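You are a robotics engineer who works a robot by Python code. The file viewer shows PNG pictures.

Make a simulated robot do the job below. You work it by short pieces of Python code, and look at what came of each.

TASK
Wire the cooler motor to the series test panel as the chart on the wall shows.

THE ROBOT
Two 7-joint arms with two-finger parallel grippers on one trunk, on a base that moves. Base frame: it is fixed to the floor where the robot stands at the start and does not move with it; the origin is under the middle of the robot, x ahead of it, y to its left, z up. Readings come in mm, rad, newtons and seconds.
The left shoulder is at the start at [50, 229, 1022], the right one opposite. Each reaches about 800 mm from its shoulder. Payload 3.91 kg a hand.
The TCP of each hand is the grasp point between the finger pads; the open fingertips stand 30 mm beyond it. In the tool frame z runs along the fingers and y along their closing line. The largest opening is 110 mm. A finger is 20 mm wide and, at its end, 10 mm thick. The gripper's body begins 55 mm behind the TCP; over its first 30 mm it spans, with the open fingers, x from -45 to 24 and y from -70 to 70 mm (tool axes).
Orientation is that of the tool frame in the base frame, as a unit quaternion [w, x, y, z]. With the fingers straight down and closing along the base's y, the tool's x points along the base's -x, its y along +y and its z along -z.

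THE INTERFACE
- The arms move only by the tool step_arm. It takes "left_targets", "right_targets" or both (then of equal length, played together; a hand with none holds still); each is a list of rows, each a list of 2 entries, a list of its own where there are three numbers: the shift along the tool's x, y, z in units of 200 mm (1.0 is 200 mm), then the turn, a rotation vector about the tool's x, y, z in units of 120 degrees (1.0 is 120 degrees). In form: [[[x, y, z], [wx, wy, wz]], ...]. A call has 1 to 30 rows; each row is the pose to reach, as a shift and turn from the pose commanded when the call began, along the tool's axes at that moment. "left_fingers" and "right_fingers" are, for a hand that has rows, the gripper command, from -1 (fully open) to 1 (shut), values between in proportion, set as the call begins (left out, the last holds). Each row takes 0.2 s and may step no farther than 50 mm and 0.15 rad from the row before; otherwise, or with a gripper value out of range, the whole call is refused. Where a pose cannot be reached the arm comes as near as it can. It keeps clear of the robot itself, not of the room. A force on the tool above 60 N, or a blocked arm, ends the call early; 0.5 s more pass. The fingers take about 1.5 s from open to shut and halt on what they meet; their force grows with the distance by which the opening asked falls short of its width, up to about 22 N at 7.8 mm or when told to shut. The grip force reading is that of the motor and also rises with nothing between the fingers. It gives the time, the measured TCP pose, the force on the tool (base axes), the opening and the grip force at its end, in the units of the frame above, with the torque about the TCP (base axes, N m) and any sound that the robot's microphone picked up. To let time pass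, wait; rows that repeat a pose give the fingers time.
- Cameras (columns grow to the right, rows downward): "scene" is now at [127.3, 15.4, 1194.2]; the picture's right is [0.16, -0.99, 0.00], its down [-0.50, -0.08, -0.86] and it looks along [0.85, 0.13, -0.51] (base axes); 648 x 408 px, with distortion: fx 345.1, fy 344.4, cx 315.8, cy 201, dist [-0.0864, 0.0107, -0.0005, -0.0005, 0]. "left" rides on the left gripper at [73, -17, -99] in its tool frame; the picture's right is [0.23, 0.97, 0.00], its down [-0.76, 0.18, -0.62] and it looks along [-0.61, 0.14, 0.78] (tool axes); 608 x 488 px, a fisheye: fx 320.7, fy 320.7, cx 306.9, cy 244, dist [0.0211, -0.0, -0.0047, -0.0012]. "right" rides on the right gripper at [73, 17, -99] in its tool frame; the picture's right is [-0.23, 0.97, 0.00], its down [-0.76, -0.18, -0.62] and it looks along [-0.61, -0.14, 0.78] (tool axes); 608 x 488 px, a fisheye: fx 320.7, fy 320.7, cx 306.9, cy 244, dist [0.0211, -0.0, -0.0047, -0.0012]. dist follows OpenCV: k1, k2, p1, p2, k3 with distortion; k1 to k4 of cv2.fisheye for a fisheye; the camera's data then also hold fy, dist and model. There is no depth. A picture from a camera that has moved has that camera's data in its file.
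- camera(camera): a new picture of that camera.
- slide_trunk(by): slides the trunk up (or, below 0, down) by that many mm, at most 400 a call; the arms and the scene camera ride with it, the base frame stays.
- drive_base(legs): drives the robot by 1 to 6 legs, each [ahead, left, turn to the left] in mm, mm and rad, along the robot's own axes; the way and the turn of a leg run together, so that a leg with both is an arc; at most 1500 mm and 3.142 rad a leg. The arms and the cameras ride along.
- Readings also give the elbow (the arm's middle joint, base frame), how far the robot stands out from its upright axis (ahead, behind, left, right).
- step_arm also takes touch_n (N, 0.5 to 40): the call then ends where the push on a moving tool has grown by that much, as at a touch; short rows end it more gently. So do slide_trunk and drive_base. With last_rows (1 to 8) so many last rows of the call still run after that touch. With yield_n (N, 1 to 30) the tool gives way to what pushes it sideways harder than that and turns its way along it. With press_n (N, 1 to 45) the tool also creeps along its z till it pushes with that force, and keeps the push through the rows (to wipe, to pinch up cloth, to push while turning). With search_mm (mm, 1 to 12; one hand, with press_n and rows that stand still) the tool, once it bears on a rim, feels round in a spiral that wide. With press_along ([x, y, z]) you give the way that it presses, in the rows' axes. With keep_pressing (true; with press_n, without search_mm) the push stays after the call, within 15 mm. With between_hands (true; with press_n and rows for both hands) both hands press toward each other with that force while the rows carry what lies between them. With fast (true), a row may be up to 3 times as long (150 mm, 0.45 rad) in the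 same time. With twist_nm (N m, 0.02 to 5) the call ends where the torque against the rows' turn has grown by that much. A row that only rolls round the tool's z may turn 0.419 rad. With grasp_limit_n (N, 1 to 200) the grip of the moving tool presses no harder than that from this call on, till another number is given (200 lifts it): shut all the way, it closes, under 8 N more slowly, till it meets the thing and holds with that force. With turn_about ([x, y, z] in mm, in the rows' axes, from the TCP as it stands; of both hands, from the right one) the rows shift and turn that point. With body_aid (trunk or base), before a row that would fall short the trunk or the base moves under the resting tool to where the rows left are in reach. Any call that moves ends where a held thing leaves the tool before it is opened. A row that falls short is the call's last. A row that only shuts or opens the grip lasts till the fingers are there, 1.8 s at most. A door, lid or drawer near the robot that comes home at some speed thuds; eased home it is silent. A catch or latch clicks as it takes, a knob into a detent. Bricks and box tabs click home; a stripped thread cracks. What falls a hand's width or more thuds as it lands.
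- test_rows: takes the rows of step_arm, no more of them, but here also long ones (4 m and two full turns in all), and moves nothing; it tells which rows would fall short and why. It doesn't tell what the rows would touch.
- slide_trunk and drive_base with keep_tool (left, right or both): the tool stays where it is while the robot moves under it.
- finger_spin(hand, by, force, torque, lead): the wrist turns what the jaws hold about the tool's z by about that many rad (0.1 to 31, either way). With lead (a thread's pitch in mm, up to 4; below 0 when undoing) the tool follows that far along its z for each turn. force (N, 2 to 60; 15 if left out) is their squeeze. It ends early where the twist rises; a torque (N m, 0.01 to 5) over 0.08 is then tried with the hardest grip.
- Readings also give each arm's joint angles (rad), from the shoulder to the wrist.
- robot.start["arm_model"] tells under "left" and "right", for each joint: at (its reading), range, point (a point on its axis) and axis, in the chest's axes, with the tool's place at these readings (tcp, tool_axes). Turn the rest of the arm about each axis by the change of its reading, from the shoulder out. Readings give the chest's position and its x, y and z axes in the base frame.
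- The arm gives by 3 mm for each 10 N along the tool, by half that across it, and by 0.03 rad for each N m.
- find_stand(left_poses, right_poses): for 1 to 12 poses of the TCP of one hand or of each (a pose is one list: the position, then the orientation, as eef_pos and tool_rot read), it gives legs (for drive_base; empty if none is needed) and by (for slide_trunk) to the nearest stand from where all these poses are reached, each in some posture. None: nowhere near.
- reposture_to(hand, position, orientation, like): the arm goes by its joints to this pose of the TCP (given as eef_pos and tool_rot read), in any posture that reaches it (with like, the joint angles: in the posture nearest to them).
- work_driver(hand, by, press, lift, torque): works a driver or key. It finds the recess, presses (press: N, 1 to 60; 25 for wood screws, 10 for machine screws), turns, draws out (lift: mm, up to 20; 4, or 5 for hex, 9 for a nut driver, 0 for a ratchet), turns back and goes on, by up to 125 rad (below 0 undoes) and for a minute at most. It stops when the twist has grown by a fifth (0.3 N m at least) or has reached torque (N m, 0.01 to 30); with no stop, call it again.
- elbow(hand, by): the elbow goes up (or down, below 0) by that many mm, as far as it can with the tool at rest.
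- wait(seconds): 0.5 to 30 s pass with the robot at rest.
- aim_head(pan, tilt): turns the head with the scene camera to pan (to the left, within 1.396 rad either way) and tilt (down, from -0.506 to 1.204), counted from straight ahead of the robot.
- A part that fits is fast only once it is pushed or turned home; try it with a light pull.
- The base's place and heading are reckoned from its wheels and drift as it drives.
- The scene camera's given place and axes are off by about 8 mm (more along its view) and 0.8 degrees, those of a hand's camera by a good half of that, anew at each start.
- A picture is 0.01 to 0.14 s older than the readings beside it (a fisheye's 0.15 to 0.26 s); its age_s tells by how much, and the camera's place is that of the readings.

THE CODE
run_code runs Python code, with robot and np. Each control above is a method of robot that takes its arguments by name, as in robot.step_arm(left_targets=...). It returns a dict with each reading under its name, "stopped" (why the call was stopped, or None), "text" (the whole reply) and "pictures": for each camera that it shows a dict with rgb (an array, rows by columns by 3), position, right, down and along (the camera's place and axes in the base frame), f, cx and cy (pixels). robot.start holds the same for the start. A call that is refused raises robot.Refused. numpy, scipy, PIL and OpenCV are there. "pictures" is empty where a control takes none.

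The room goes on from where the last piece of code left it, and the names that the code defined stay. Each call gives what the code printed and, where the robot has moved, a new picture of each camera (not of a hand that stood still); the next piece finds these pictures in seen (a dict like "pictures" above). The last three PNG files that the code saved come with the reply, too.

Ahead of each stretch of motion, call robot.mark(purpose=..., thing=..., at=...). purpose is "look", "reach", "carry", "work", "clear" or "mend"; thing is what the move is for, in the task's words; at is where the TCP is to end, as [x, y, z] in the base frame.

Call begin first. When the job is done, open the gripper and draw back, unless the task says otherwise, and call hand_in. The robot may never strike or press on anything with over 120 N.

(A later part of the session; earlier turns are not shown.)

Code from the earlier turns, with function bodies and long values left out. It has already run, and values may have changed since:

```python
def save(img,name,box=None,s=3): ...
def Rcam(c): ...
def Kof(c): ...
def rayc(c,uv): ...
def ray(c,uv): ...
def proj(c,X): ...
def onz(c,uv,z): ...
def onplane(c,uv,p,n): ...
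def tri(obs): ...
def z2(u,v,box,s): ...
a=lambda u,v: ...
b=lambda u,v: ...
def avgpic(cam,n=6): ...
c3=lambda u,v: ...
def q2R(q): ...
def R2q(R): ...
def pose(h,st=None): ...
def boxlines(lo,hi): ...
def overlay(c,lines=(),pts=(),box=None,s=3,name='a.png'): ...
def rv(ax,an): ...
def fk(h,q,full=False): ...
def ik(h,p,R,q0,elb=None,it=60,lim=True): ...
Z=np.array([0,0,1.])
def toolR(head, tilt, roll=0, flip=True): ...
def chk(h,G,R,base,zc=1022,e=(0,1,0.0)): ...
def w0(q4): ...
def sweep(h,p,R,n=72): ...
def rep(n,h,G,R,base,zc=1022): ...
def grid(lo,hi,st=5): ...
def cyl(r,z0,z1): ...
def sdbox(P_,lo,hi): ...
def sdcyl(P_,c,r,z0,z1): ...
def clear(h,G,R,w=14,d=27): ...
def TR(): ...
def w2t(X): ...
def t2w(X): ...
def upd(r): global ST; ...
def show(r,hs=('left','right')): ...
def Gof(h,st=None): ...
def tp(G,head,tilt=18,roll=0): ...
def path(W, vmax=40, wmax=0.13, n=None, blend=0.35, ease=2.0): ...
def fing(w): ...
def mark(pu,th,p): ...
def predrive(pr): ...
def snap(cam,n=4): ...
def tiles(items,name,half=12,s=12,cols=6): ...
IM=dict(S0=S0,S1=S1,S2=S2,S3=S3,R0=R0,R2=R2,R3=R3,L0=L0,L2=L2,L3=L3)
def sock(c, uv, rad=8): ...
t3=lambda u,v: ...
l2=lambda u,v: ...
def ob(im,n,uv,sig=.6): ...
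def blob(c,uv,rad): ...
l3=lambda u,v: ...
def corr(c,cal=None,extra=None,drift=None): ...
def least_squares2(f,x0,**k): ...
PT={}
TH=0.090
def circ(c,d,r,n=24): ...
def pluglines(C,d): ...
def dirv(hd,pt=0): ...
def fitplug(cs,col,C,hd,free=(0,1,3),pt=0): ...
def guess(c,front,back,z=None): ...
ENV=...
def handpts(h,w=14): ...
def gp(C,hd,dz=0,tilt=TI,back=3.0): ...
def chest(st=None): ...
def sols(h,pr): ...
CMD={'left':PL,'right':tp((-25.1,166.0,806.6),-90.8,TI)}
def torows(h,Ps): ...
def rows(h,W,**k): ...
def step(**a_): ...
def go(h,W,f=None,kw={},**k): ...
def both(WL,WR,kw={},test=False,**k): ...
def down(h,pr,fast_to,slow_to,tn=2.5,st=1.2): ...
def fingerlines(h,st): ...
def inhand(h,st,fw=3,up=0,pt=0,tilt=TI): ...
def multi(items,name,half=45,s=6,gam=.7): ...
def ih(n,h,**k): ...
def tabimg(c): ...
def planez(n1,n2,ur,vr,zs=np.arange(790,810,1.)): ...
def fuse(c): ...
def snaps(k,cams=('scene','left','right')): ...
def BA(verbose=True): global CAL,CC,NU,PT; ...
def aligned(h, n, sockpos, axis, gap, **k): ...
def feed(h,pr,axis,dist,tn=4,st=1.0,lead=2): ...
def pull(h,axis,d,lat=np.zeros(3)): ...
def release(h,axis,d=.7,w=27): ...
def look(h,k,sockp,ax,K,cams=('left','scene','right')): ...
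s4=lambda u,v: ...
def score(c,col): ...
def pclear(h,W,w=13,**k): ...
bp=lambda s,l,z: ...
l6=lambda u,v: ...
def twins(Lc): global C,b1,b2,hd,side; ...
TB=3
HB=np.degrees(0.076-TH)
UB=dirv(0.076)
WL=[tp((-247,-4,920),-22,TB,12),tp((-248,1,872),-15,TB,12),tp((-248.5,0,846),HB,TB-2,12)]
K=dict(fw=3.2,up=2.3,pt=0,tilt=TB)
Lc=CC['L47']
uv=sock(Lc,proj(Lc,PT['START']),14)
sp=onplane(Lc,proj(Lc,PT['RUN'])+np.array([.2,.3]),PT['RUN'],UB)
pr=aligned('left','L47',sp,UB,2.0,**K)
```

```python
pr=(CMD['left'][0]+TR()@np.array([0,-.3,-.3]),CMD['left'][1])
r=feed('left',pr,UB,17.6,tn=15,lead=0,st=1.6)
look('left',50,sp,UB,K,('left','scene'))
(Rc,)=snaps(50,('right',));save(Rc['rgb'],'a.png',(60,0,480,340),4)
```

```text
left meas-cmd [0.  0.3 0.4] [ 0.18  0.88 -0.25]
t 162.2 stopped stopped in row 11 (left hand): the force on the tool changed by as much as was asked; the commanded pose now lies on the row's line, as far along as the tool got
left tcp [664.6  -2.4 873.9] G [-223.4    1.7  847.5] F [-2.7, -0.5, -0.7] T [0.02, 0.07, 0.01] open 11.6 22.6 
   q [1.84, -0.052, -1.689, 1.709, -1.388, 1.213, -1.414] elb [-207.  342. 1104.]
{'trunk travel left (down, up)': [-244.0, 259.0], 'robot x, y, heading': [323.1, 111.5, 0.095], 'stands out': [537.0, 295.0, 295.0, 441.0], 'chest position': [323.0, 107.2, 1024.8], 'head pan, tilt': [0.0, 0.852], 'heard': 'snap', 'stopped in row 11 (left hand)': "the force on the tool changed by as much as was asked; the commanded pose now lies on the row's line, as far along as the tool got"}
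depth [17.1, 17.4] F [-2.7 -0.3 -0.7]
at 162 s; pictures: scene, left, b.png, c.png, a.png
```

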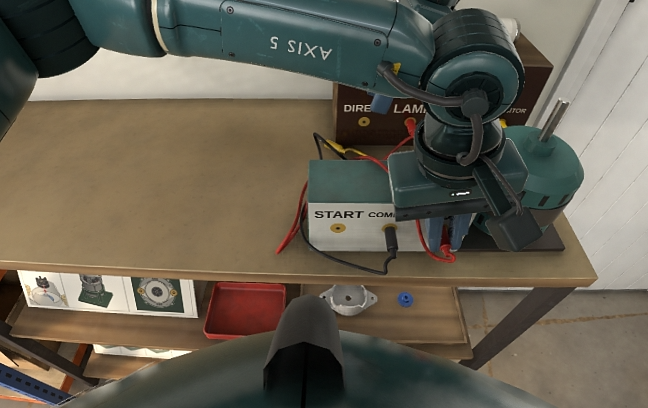

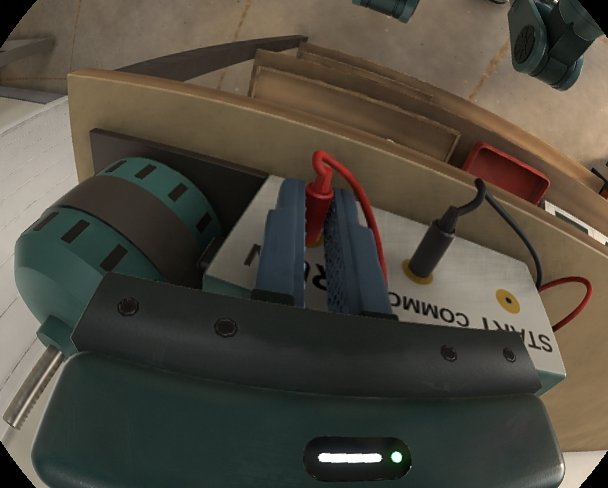

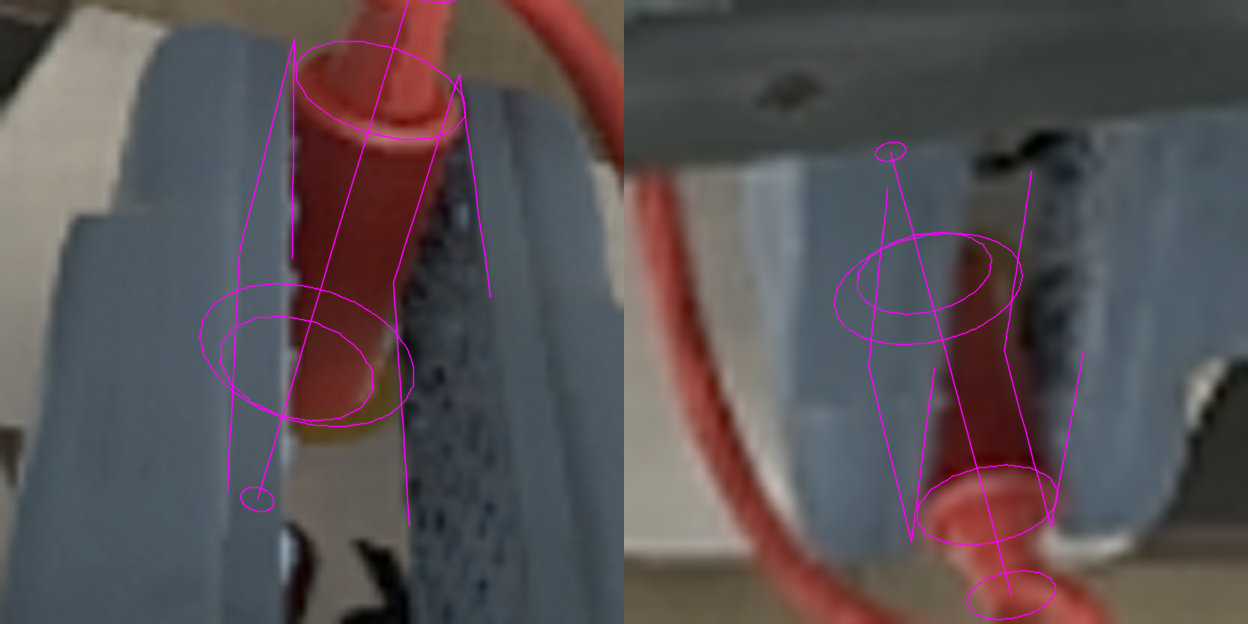

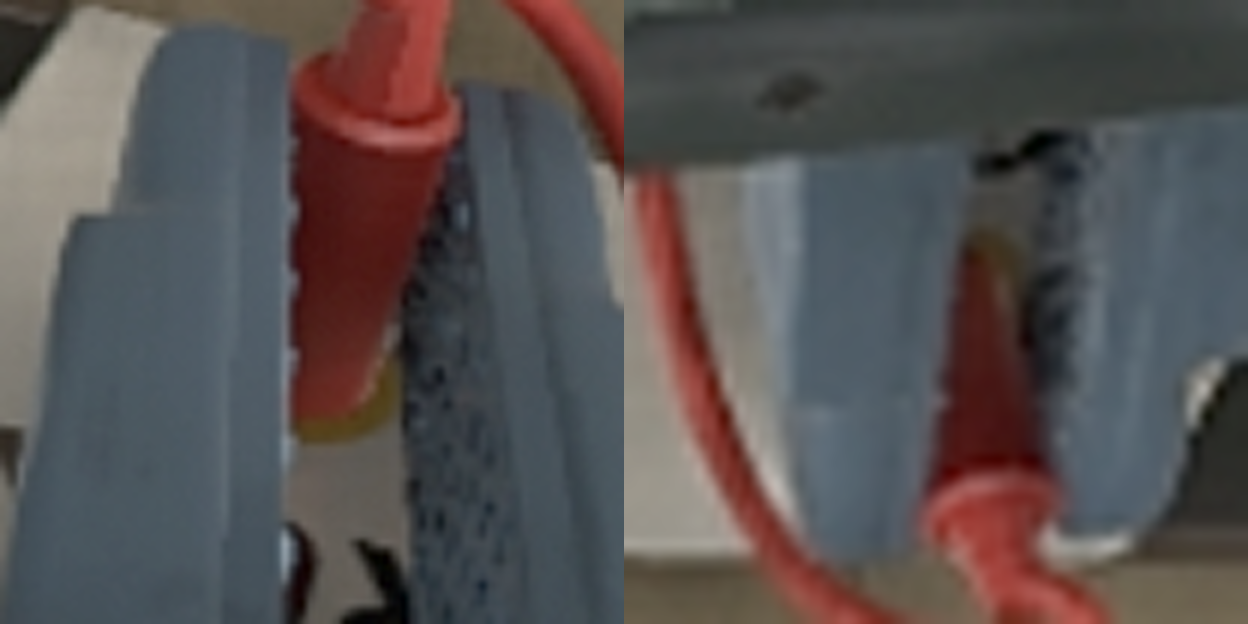

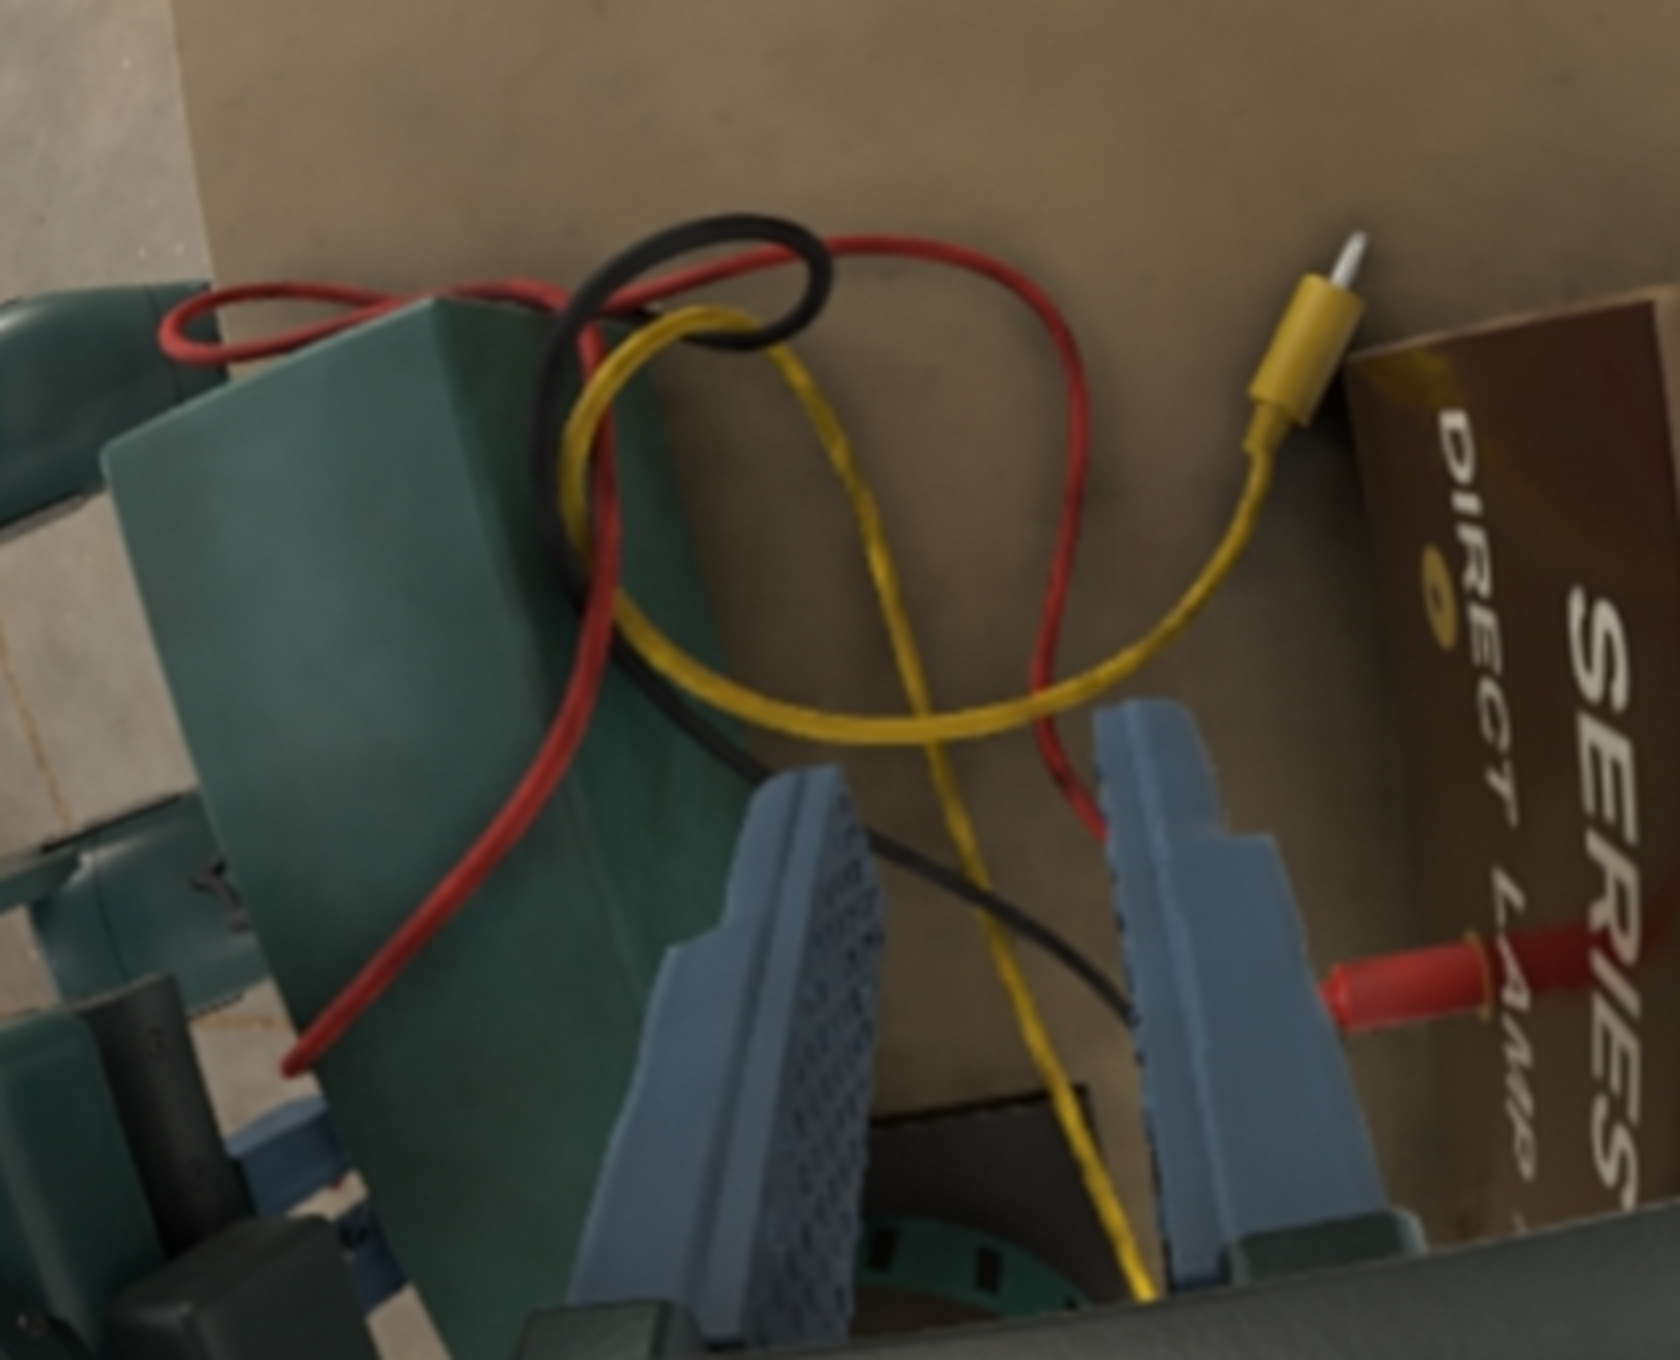

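```python
mark('work','red plug in RUN (light pull check)',CMD['left'][0]-UB*2.8)
r=pull('left',UB,2.8)
print(r['text'][:900])
```

```text
left meas-cmd [2.5 0.2 0.1] [0.13 0.1  0.05]
t 163.3 stopped None
left tcp [664.3  -2.5 873.6] G [-223.3    1.6  847.2] F [1.0, 1.3, -3.0] T [0.1, 0.08, 0.01] open 11.6 21.6 
   q [1.845, -0.054, -1.693, 1.717, -1.4, 1.208, -1.398] elb [-211.  341. 1106.]
{'trunk travel left (down, up)': [-244.0, 259.0], 'robot x, y, heading': [322.9, 111.6, 0.095], 'stands out': [537.0, 295.0, 295.0, 441.0], 'chest position': [323.2, 107.4, 1024.7], 'head pan, tilt': [0.0, 0.852]}
F table [ 1.1  1.2 -3. ]
t: 163.3
left_eef_pos: [664.3, -2.5, 873.6]
left_tool_rot: [0.029, -0.041, 0.994, -0.1]
left_force: [1.0, 1.3, -3.0]
left_mean force: [-1.12, 2.68, -2.58]
left_torque: [0.1, 0.08, 0.01]
left_opening: 11.6
left_gripper_force: 21.6
left_joint angles: [1.845, -0.054, -1.693, 1.717, -1.4, 1.208, -1.398]
left_elbow: [647.6, 331.4, 1106.3]
right_eef_pos: [808.9, 69.6, 961.6]
right_tool_rot: [-0.098, 0.669, 0.731, 0.09]
right_force: [-0.4, -0.3, 0.2]
right_mean force: [0.25, -0.29, -0.04]
right_torque: [0.03, -0.01, -0.04]
right_opening: 26.3
right_gripper_force: 0.1
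right_joint angles: [2.054, 0.539, -1.866, 1.583, -1.009, 1.316, -0.614]
right_elbow: [654.2, -236.8, 1147.9]
left joints allow a turn about the tool's z of: [1.571, -5.061]
trunk travel left (down, up): [-244.0, 259.0]
robot x, y, heading: [322.9, 111.6, 0.095]
stands out: [537.0, 295.0, 295.0, 441.0]
chest position: [323.2, 107.4
at 163 s; pictures: scene
```

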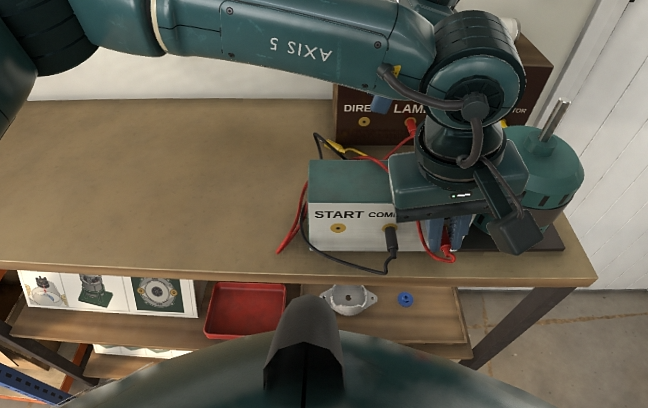

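```python
r=pull('left',UB,1.5)
print(Gof('left'))
```

```text
left meas-cmd [3.9 0.3 0. ] [-0.11 -0.11  0.07]
t 164.4 stopped None
left tcp [664.2  -2.4 873.5] G [-223.3    1.6  847.1] F [4.3, 0.6, -3.4] T [0.04, 0.0, 0.07] open 11.6 22.1 
   q [1.847, -0.051, -1.693, 1.723, -1.405, 1.204, -1.395] elb [-206.  344. 1107.]
{'trunk travel left (down, up)': [-244.0, 259.0], 'robot x, y, heading': [322.9, 111.6, 0.095], 'stands out': [537.0, 295.0, 295.0, 441.0], 'chest position': [323.4, 107.3, 1024.7], 'head pan, tilt': [0.0, 0.852]}
F table [ 4.3  0.2 -3.4]
[666.088  -7.8   847.113]
at 164 s; pictures: scene
```

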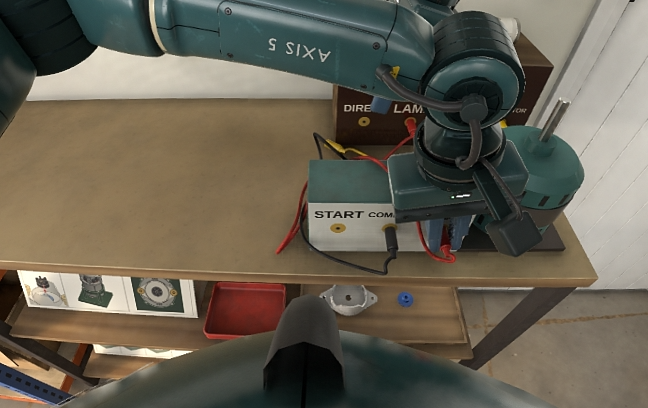

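```python
mark('clear','red plug in RUN',t2w((-228,10,920)))
r=release('left',UB,3.0,20)
snaps(51)
save(CC['R51']['rgb'],'a.png',None,2)
save(CC['L51']['rgb'],'b.png',None,2)
save(CC['R51']['rgb'],'c.png',(320,30,460,150),8)
```

```text
left meas-cmd [0.9 0.2 0.9] [-0.1  -0.12 -0.04]
t 165.1 stopped None
left tcp [664.2  -2.5 874.4] G [-223.3    1.5  848. ] F [0.5, -0.6, -0.2] T [-0.01, 0.02, -0.02] open 19.5 0.1 
   q [1.847, -0.051, -1.691, 1.719, -1.403, 1.206, -1.4] elb [-207.  341. 1106.]
{'trunk travel left (down, up)': [-244.0, 259.0], 'robot x, y, heading': [322.9, 111.6, 0.095], 'stands out': [537.0, 295.0, 295.0, 441.0], 'chest position': [323.0, 107.2, 1024.8], 'head pan, tilt': [0.0, 0.852]}
at 165 s; pictures: scene, left, a.png, b.png, c.png
```

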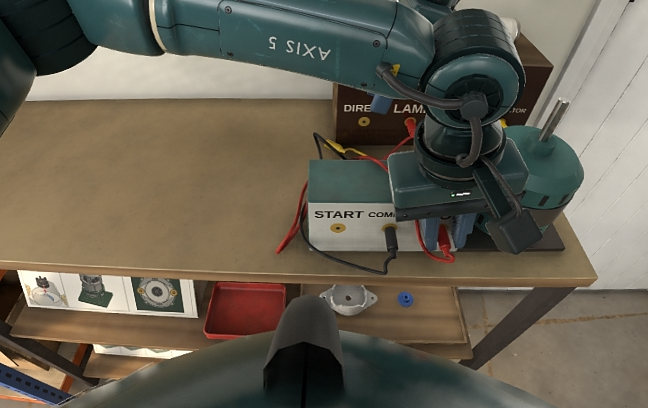

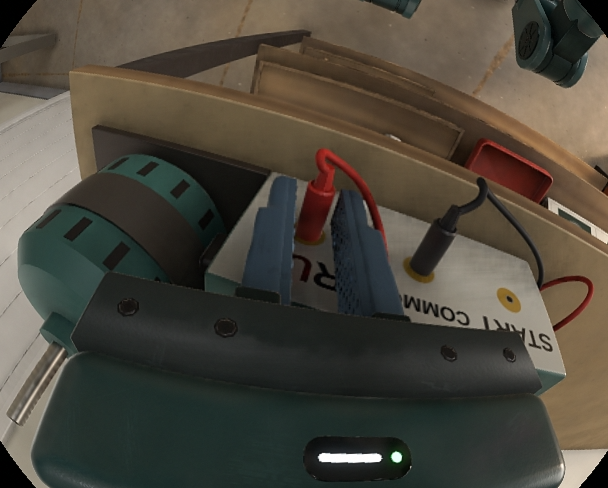

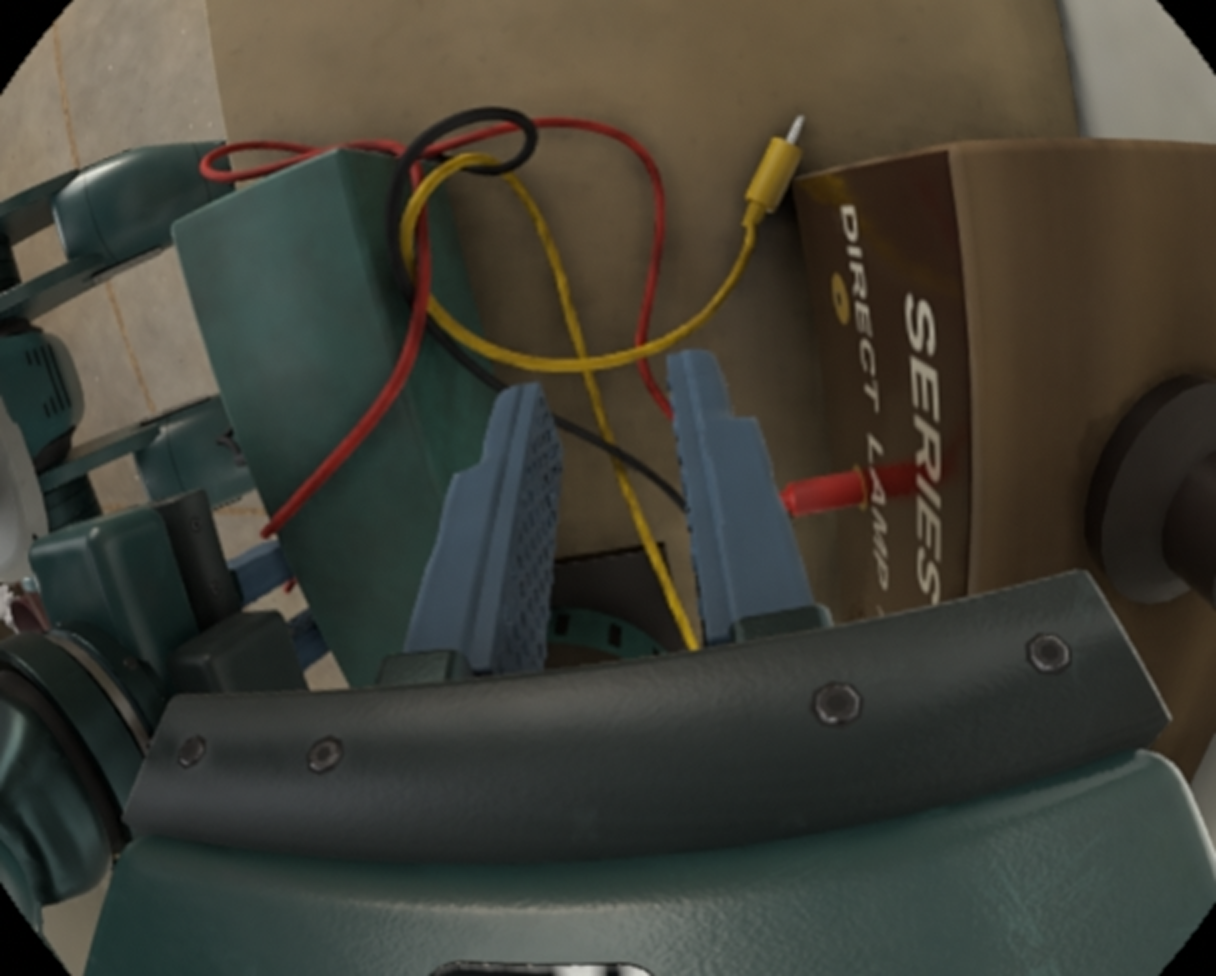

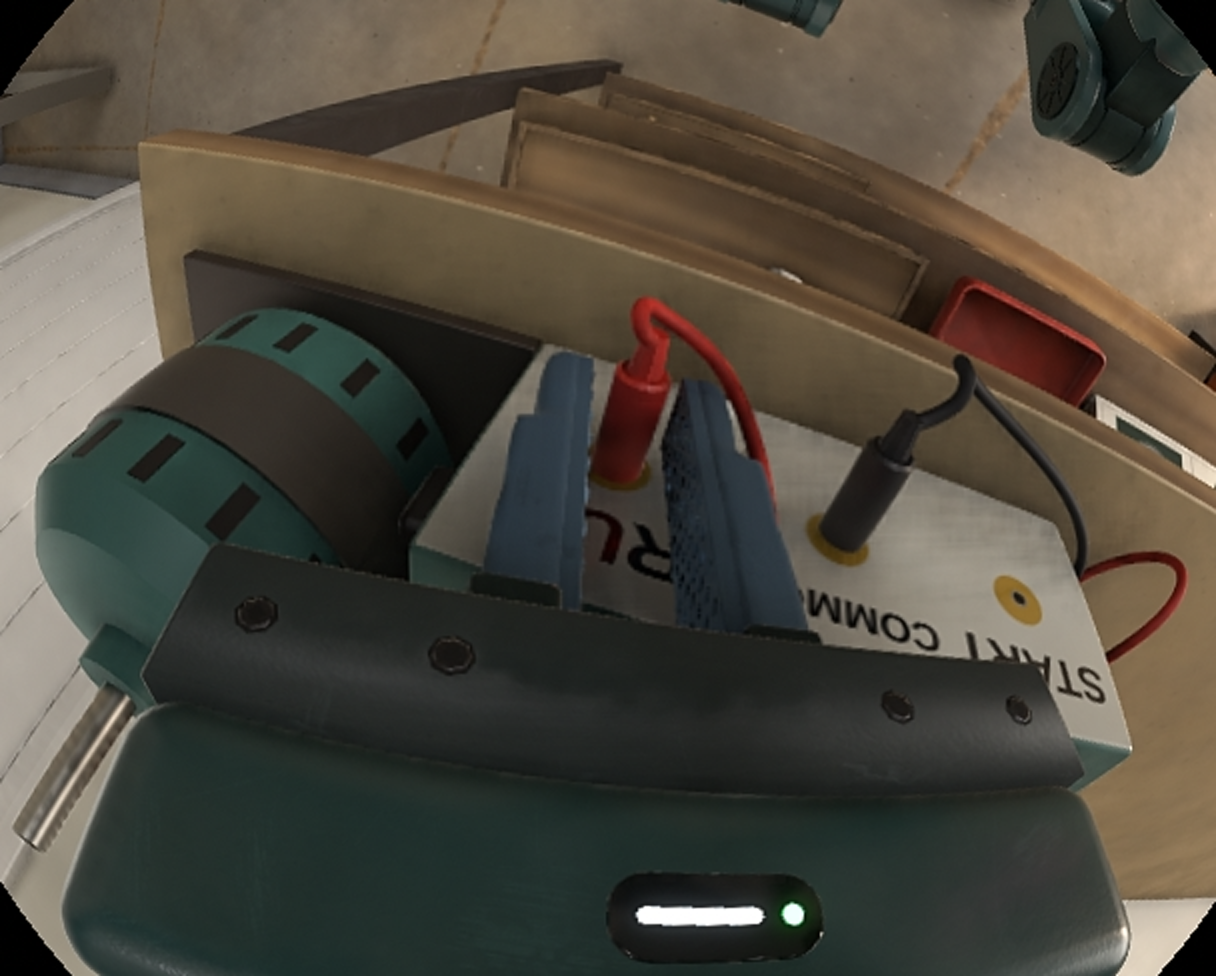

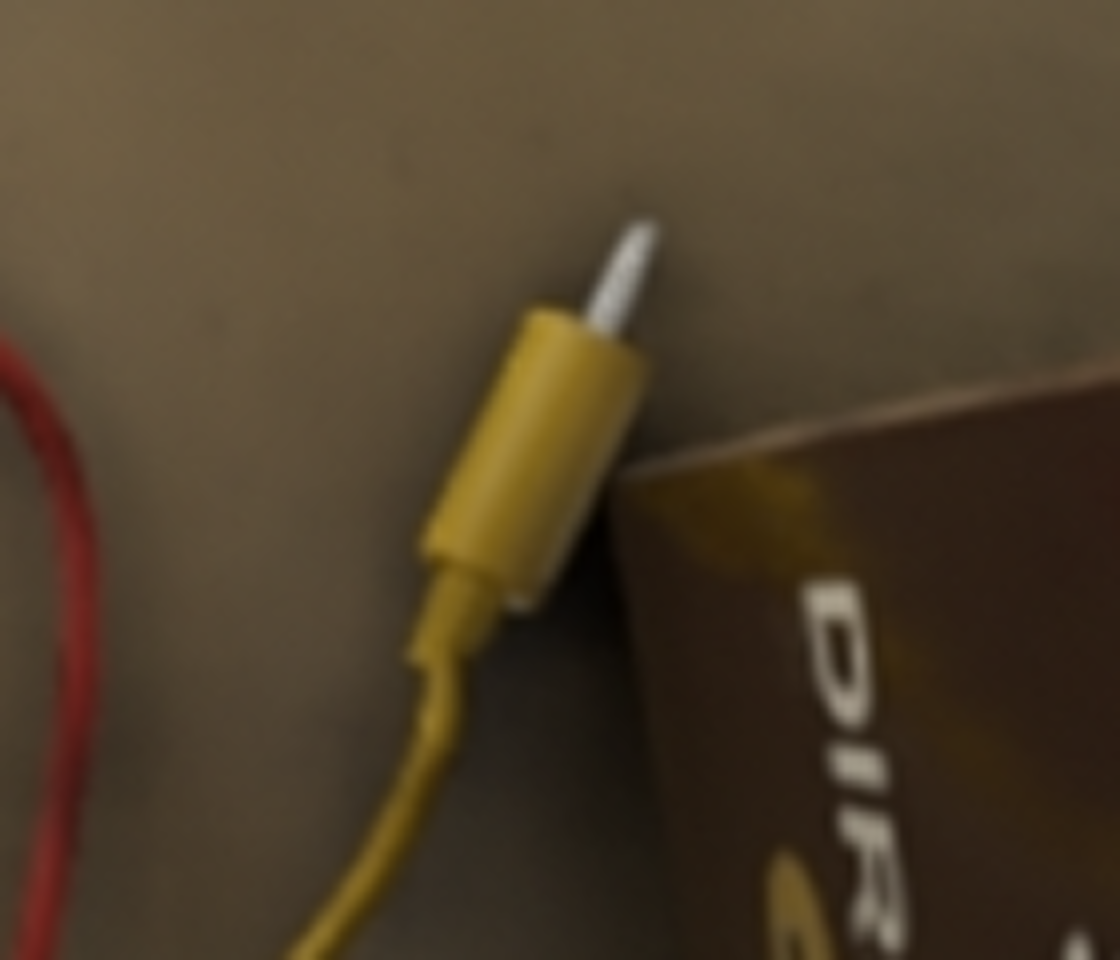

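```python
save(CC['S51']['rgb'],'a.png',(270,100,430,220),8)
cs=[CC['R51'],CC['S51']]
C,hd=guess(CC['R51'],(394,71),(379,101))
print(w2t(C),np.degrees(hd-TH))
Y2=fitplug(cs,'y',C,hd,free=(0,1,2,3,4))
Y2r=fitplug(cs[:1],'y',C,hd,free=(0,1,3))
Y2rr=fitplug(cs[:1],'y',C,hd,free=(0,1,2,3,4))
print(ENV.keys())
print('panel corner from R51',w2t(onz(CC['R51'],(396.5,89.5),800)))
```

```text
[ -4.187 120.655 806.2  ] 53.08582809009994
y C [ -6.7 120.1 811.4] hd 49.0 pt -28.1 r,L [ 6.5 27.5] cost -0.45
y C [ -5.6 120.4 806.2] hd 53.4 pt 0.0 r,L [ 6.5 27.5] cost -0.52
y C [ -4.  120.5 796.7] hd 58.2 pt 31.4 r,L [ 6.5 27.5] cost -0.55
dict_keys(['panel', 'motor', 'shaft', 'box', 'lamp', 'cap', 'wall'])
panel corner from R51 [  4.723 116.716 800.   ]
at 165 s; pictures: a.png
```

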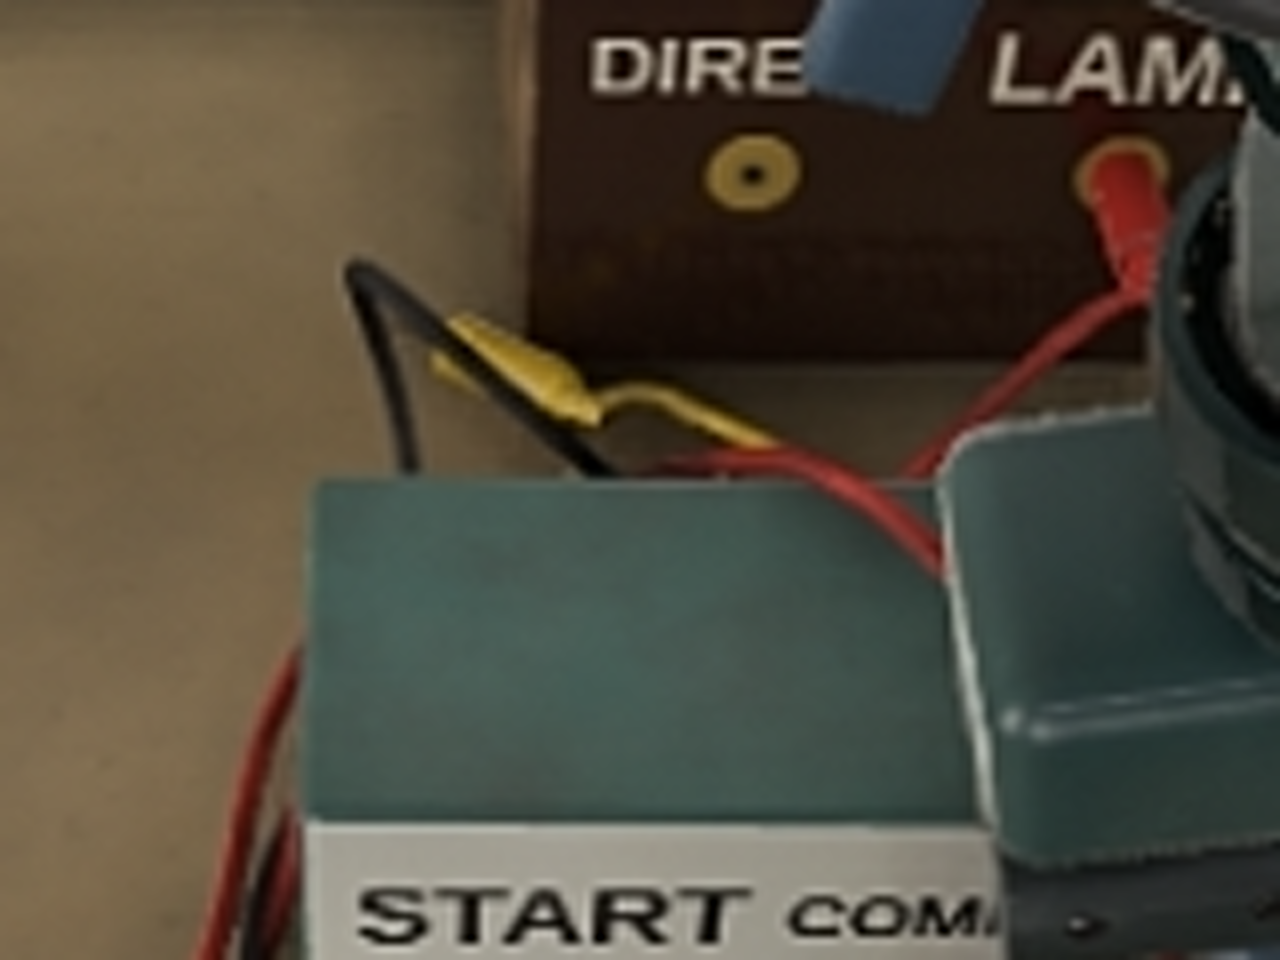

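```python
g=lambda im,ga=.7:(255*(im/255.)**ga).astype(np.uint8)
save(g(CC['R51']['rgb']),'a.png',(150,35,310,205),7)
save(g(CC['L46']['rgb']),'b.png',(330,170,608,420),5)
print(Gof('right'),w2t(CC['R51']['position']))
print([k for k in CC.keys()][-30:])
```

```text
[808.158  76.499 935.556] [ -56.426  110.992 1070.063]
['L40', 'R40', 'S41', 'L41', 'S42', 'L42', 'S43', 'L43', 'R43', 'S44', 'L44', 'R44', 'S45', 'L45', 'R45', 'S46', 'L46', 'R46', 'L47', 'S47', 'L48', 'S48', 'L49', 'S49', 'L50', 'S50', 'R50', 'S51', 'L51', 'R51']
at 165 s; pictures: a.png, b.png
```

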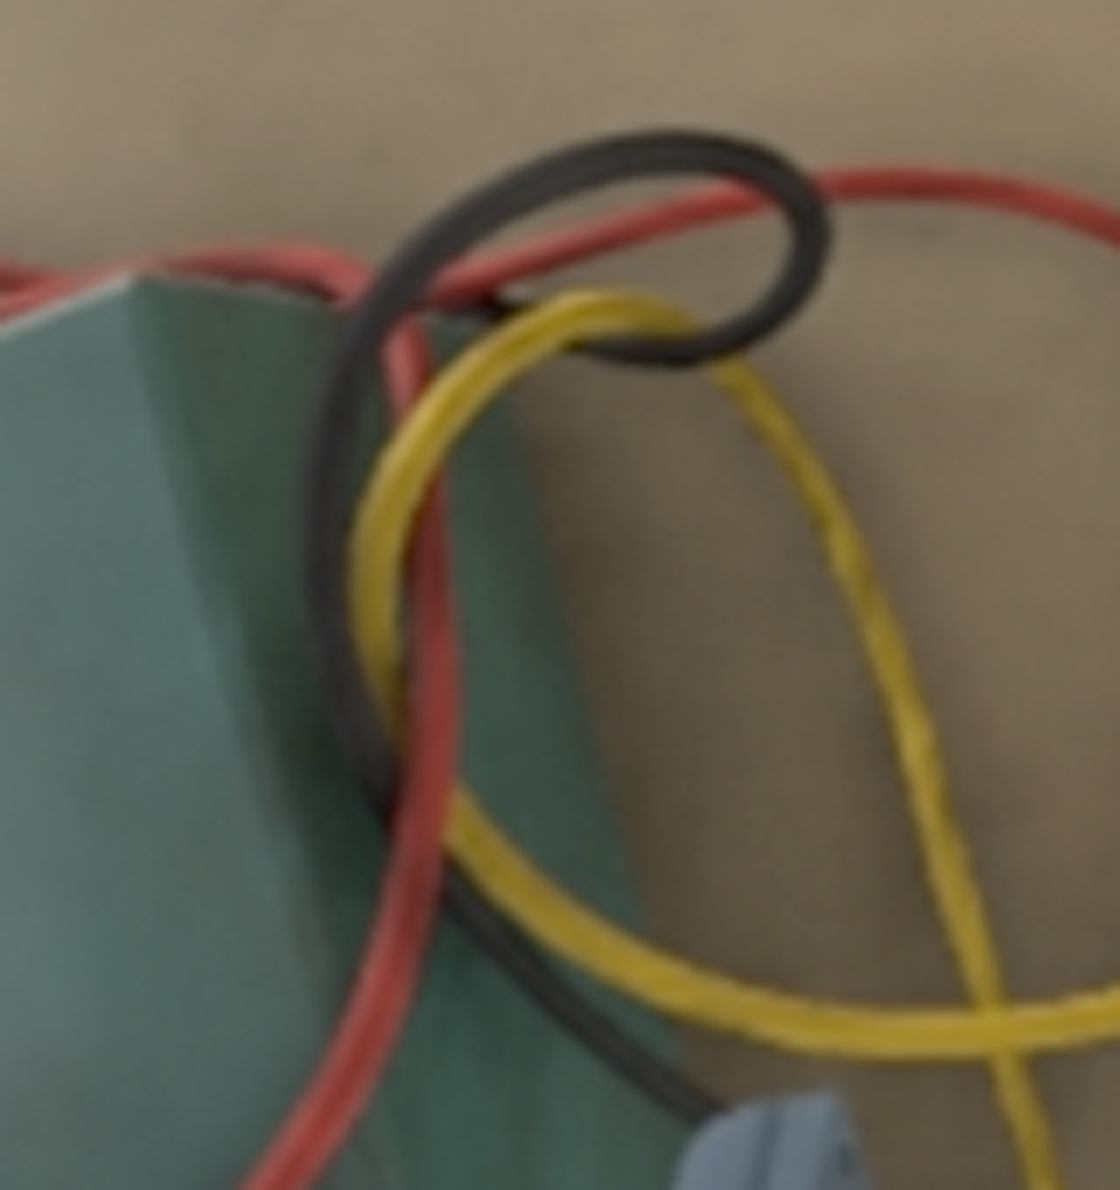

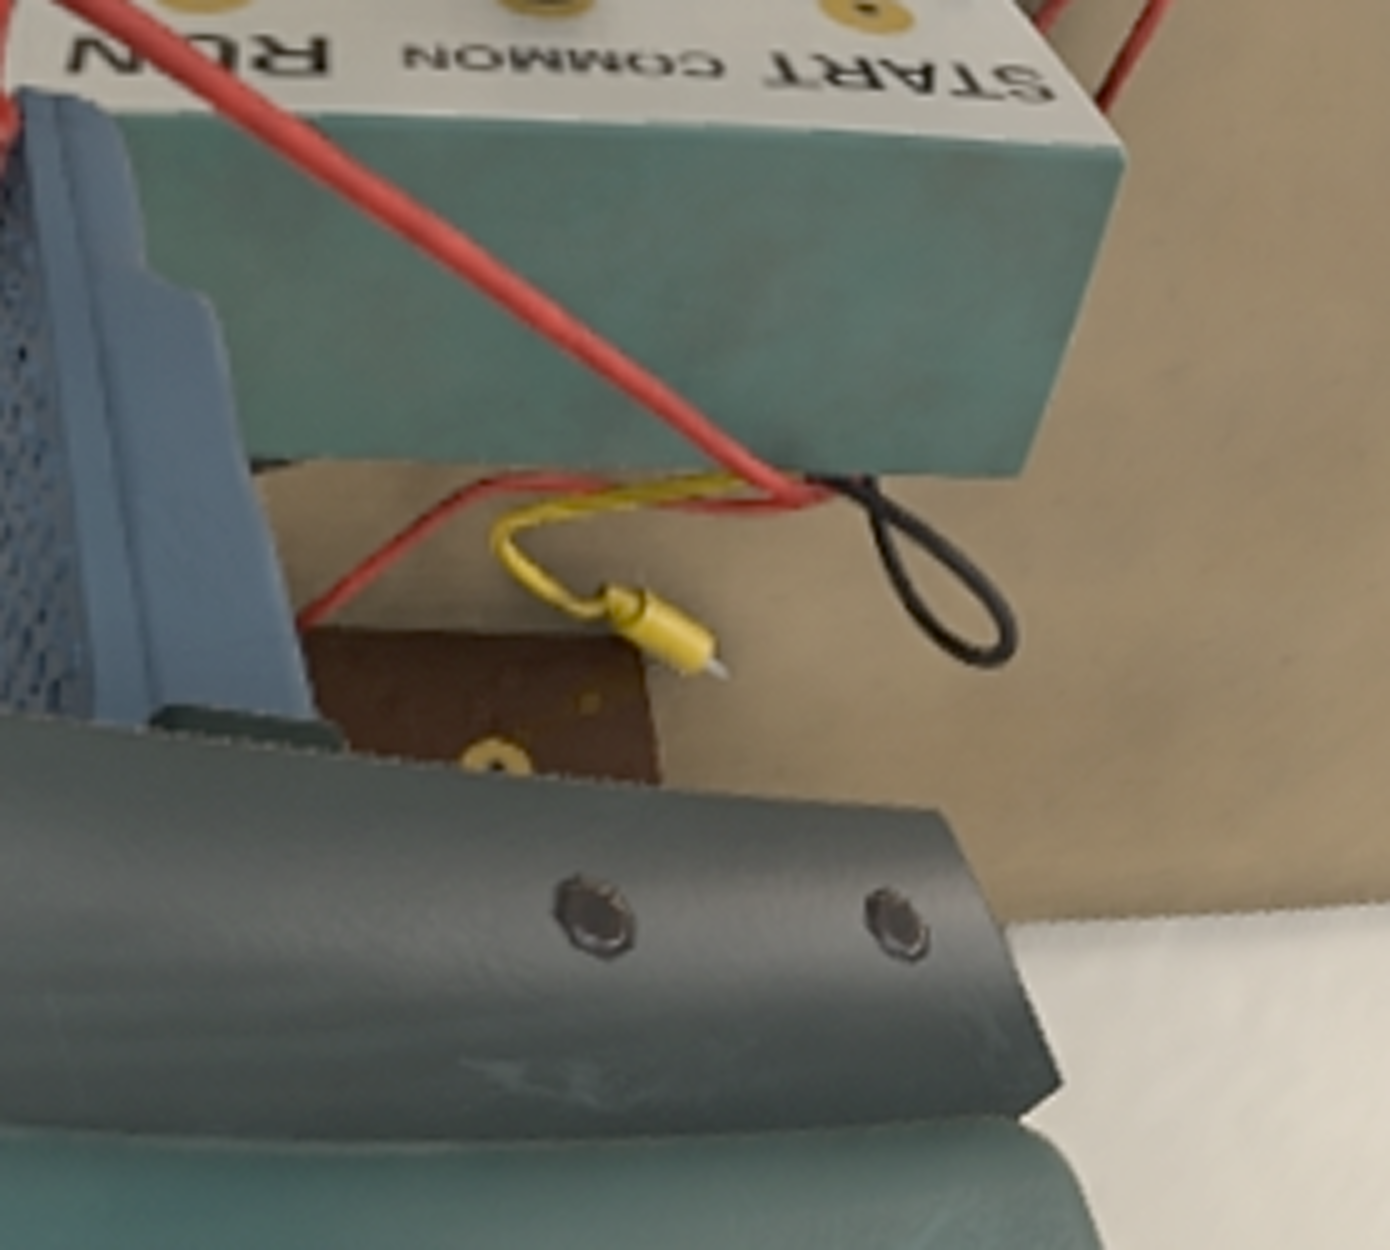

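```python
for k in ('R44','R45','R46','R50','R51','L44','L45','L46'): print(k,w2t(CC[k]['position']).round(1))
im=np.vstack([CC[k]['rgb'][45:200,180:440] for k in('R46','R51')]);save(g(im),'a.png',None,4)
def curve(pts,n=200):
    pts=np.array(pts,float);l=np.r_[0,np.cumsum(np.linalg.norm(np.diff(pts,axis=0),axis=1))];t=np.linspace(0,l[-1],n)
    return np.stack([np.interp(t,l,pts[:,k]) for k in(0,1)],1)
Lp=curve([(330+x/5-.4,170+y/5-.4) for x,y in [(612,603),(590,610),(565,603),(535,585),(510,560),(498,538),(508,521),(550,508),(620,498),(680,490),(740,482)]])
Rp=[(375,114),(374.5,122),(369,136),(361,149),(350,161),(338,169),(322,176),(305,180),(285,183),(265,181),(245,175),(228,164),(216,153)]
YC=[]
for uv in Rp:
    o=[tri([(CC['R51'],uv),(CC['L46'],q)]) for q in Lp];e=np.array([x[1][0] for x in o])
    idx=[i for i in range(len(e)) if e[i]<=e[max(0,i-8):i+9].min() and e[i]<3]
    print(uv,[(i,w2t(o[i][0]).round(0).tolist(),e[i]) for i in idx][::max(1,len(idx)//3)])
print('front',[ (w2t(a),b) for a,b in [tri([(CC['R51'],(393.5,71.5)),(CC['L46'],(330+703/5,170+658/5))])]])
print('tip',[ (w2t(a),b) for a,b in [tri([(CC['R51'],(400.5,57.5)),(CC['L46'],(330+726/5,170+676/5))])]])
print('boot',[ (w2t(a),b) for a,b in [tri([(CC['R51'],(374.5,111)),(CC['L46'],(330+612/5,170+600/5))])]])
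print('corner',[ (w2t(a),b) for a,b in [tri([(CC['R51'],(396.5,89.5)),(CC['S51'],(270+528/8,100+362/8))])]])
```

```text
R44 [-168.3 -208.9 1036.6]
R45 [ -56.3  111.3 1070.1]
R46 [ -56.1  111.1 1070. ]
R50 [ -56.3  111.  1070.3]
R51 [ -56.4  111.  1070.1]
L44 [-332.1    6.2 1038.2]
L45 [-333.1    6.2 1038.2]
L46 [-325.4   20.2 1110.6]
(375, 114) [(5, [-19.0, 100.0, 812.0], np.float64(0.0)), (116, [-12.0, 98.0, 765.0], np.float64(0.0))]
(374.5, 122) [(15, [-21.0, 94.0, 814.0], np.float64(0.1)), (16, [-20.0, 94.0, 814.0], np.float64(0.1)), (105, [-14.0, 91.0, 769.0], np.float64(0.0))]
(369, 136) [(34, [-27.0, 84.0, 816.0], np.float64(0.0)), (90, [-23.0, 80.0, 782.0], np.float64(0.0))]
(361, 149) [(55, [-35.0, 74.0, 814.0], np.float64(0.0)), (77, [-34.0, 72.0, 799.0], np.float64(0.0))]
(350, 161) [(71, [-46.0, 68.0, 816.0], np.float64(0.9)), (72, [-46.0, 68.0, 816.0], np.float64(0.9))]
(338, 169) [(70, [-57.0, 66.0, 828.0], np.float64(1.2)), (71, [-57.0, 66.0, 828.0], np.float64(1.2)), (72, [-56.0, 65.0, 827.0], np.float64(1.2))]
(322, 176) [(71, [-69.0, 64.0, 840.0], np.float64(0.3)), (72, [-69.0, 64.0, 840.0], np.float64(0.3))]
(305, 180) [(48, [-79.0, 68.0, 862.0], np.float64(0.0)), (81, [-80.0, 65.0, 847.0], np.float64(0.1)), (82, [-81.0, 65.0, 847.0], np.float64(0.1))]
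(285, 183) [(28, [-89.0, 72.0, 879.0], np.float64(0.0)), (94, [-93.0, 68.0, 858.0], np.float64(0.0))]
(265, 181) [(6, [-99.0, 78.0, 890.0], np.float64(0.1)), (7, [-99.0, 78.0, 890.0], np.float64(0.1)), (114, [-104.0, 74.0, 867.0], np.float64(0.0))]
(245, 175) [(139, [-114.0, 82.0, 875.0], np.float64(0.1)), (140, [-114.0, 82.0, 875.0], np.float64(0.1))]
(228, 164) [(169, [-121.0, 92.0, 880.0], np.float64(0.1)), (170, [-121.0, 92.0, 880.0], np.float64(0.1))]
(216, 153) [(195, [-125.0, 101.0, 883.0], np.float64(0.0))]
front [(array([  2.34 , 131.622, 811.4  ]), [0.6, 0.6])]
tip [(array([ 10.852, 141.397, 810.   ]), [0.4, 0.4])]
boot [(array([-18.456, 102.574, 810.2  ]), [0.5, 0.5])]
corner [(array([  4.659, 115.047, 799.6  ]), [1.7, 1.7])]
at 165 s; pictures: a.png
```

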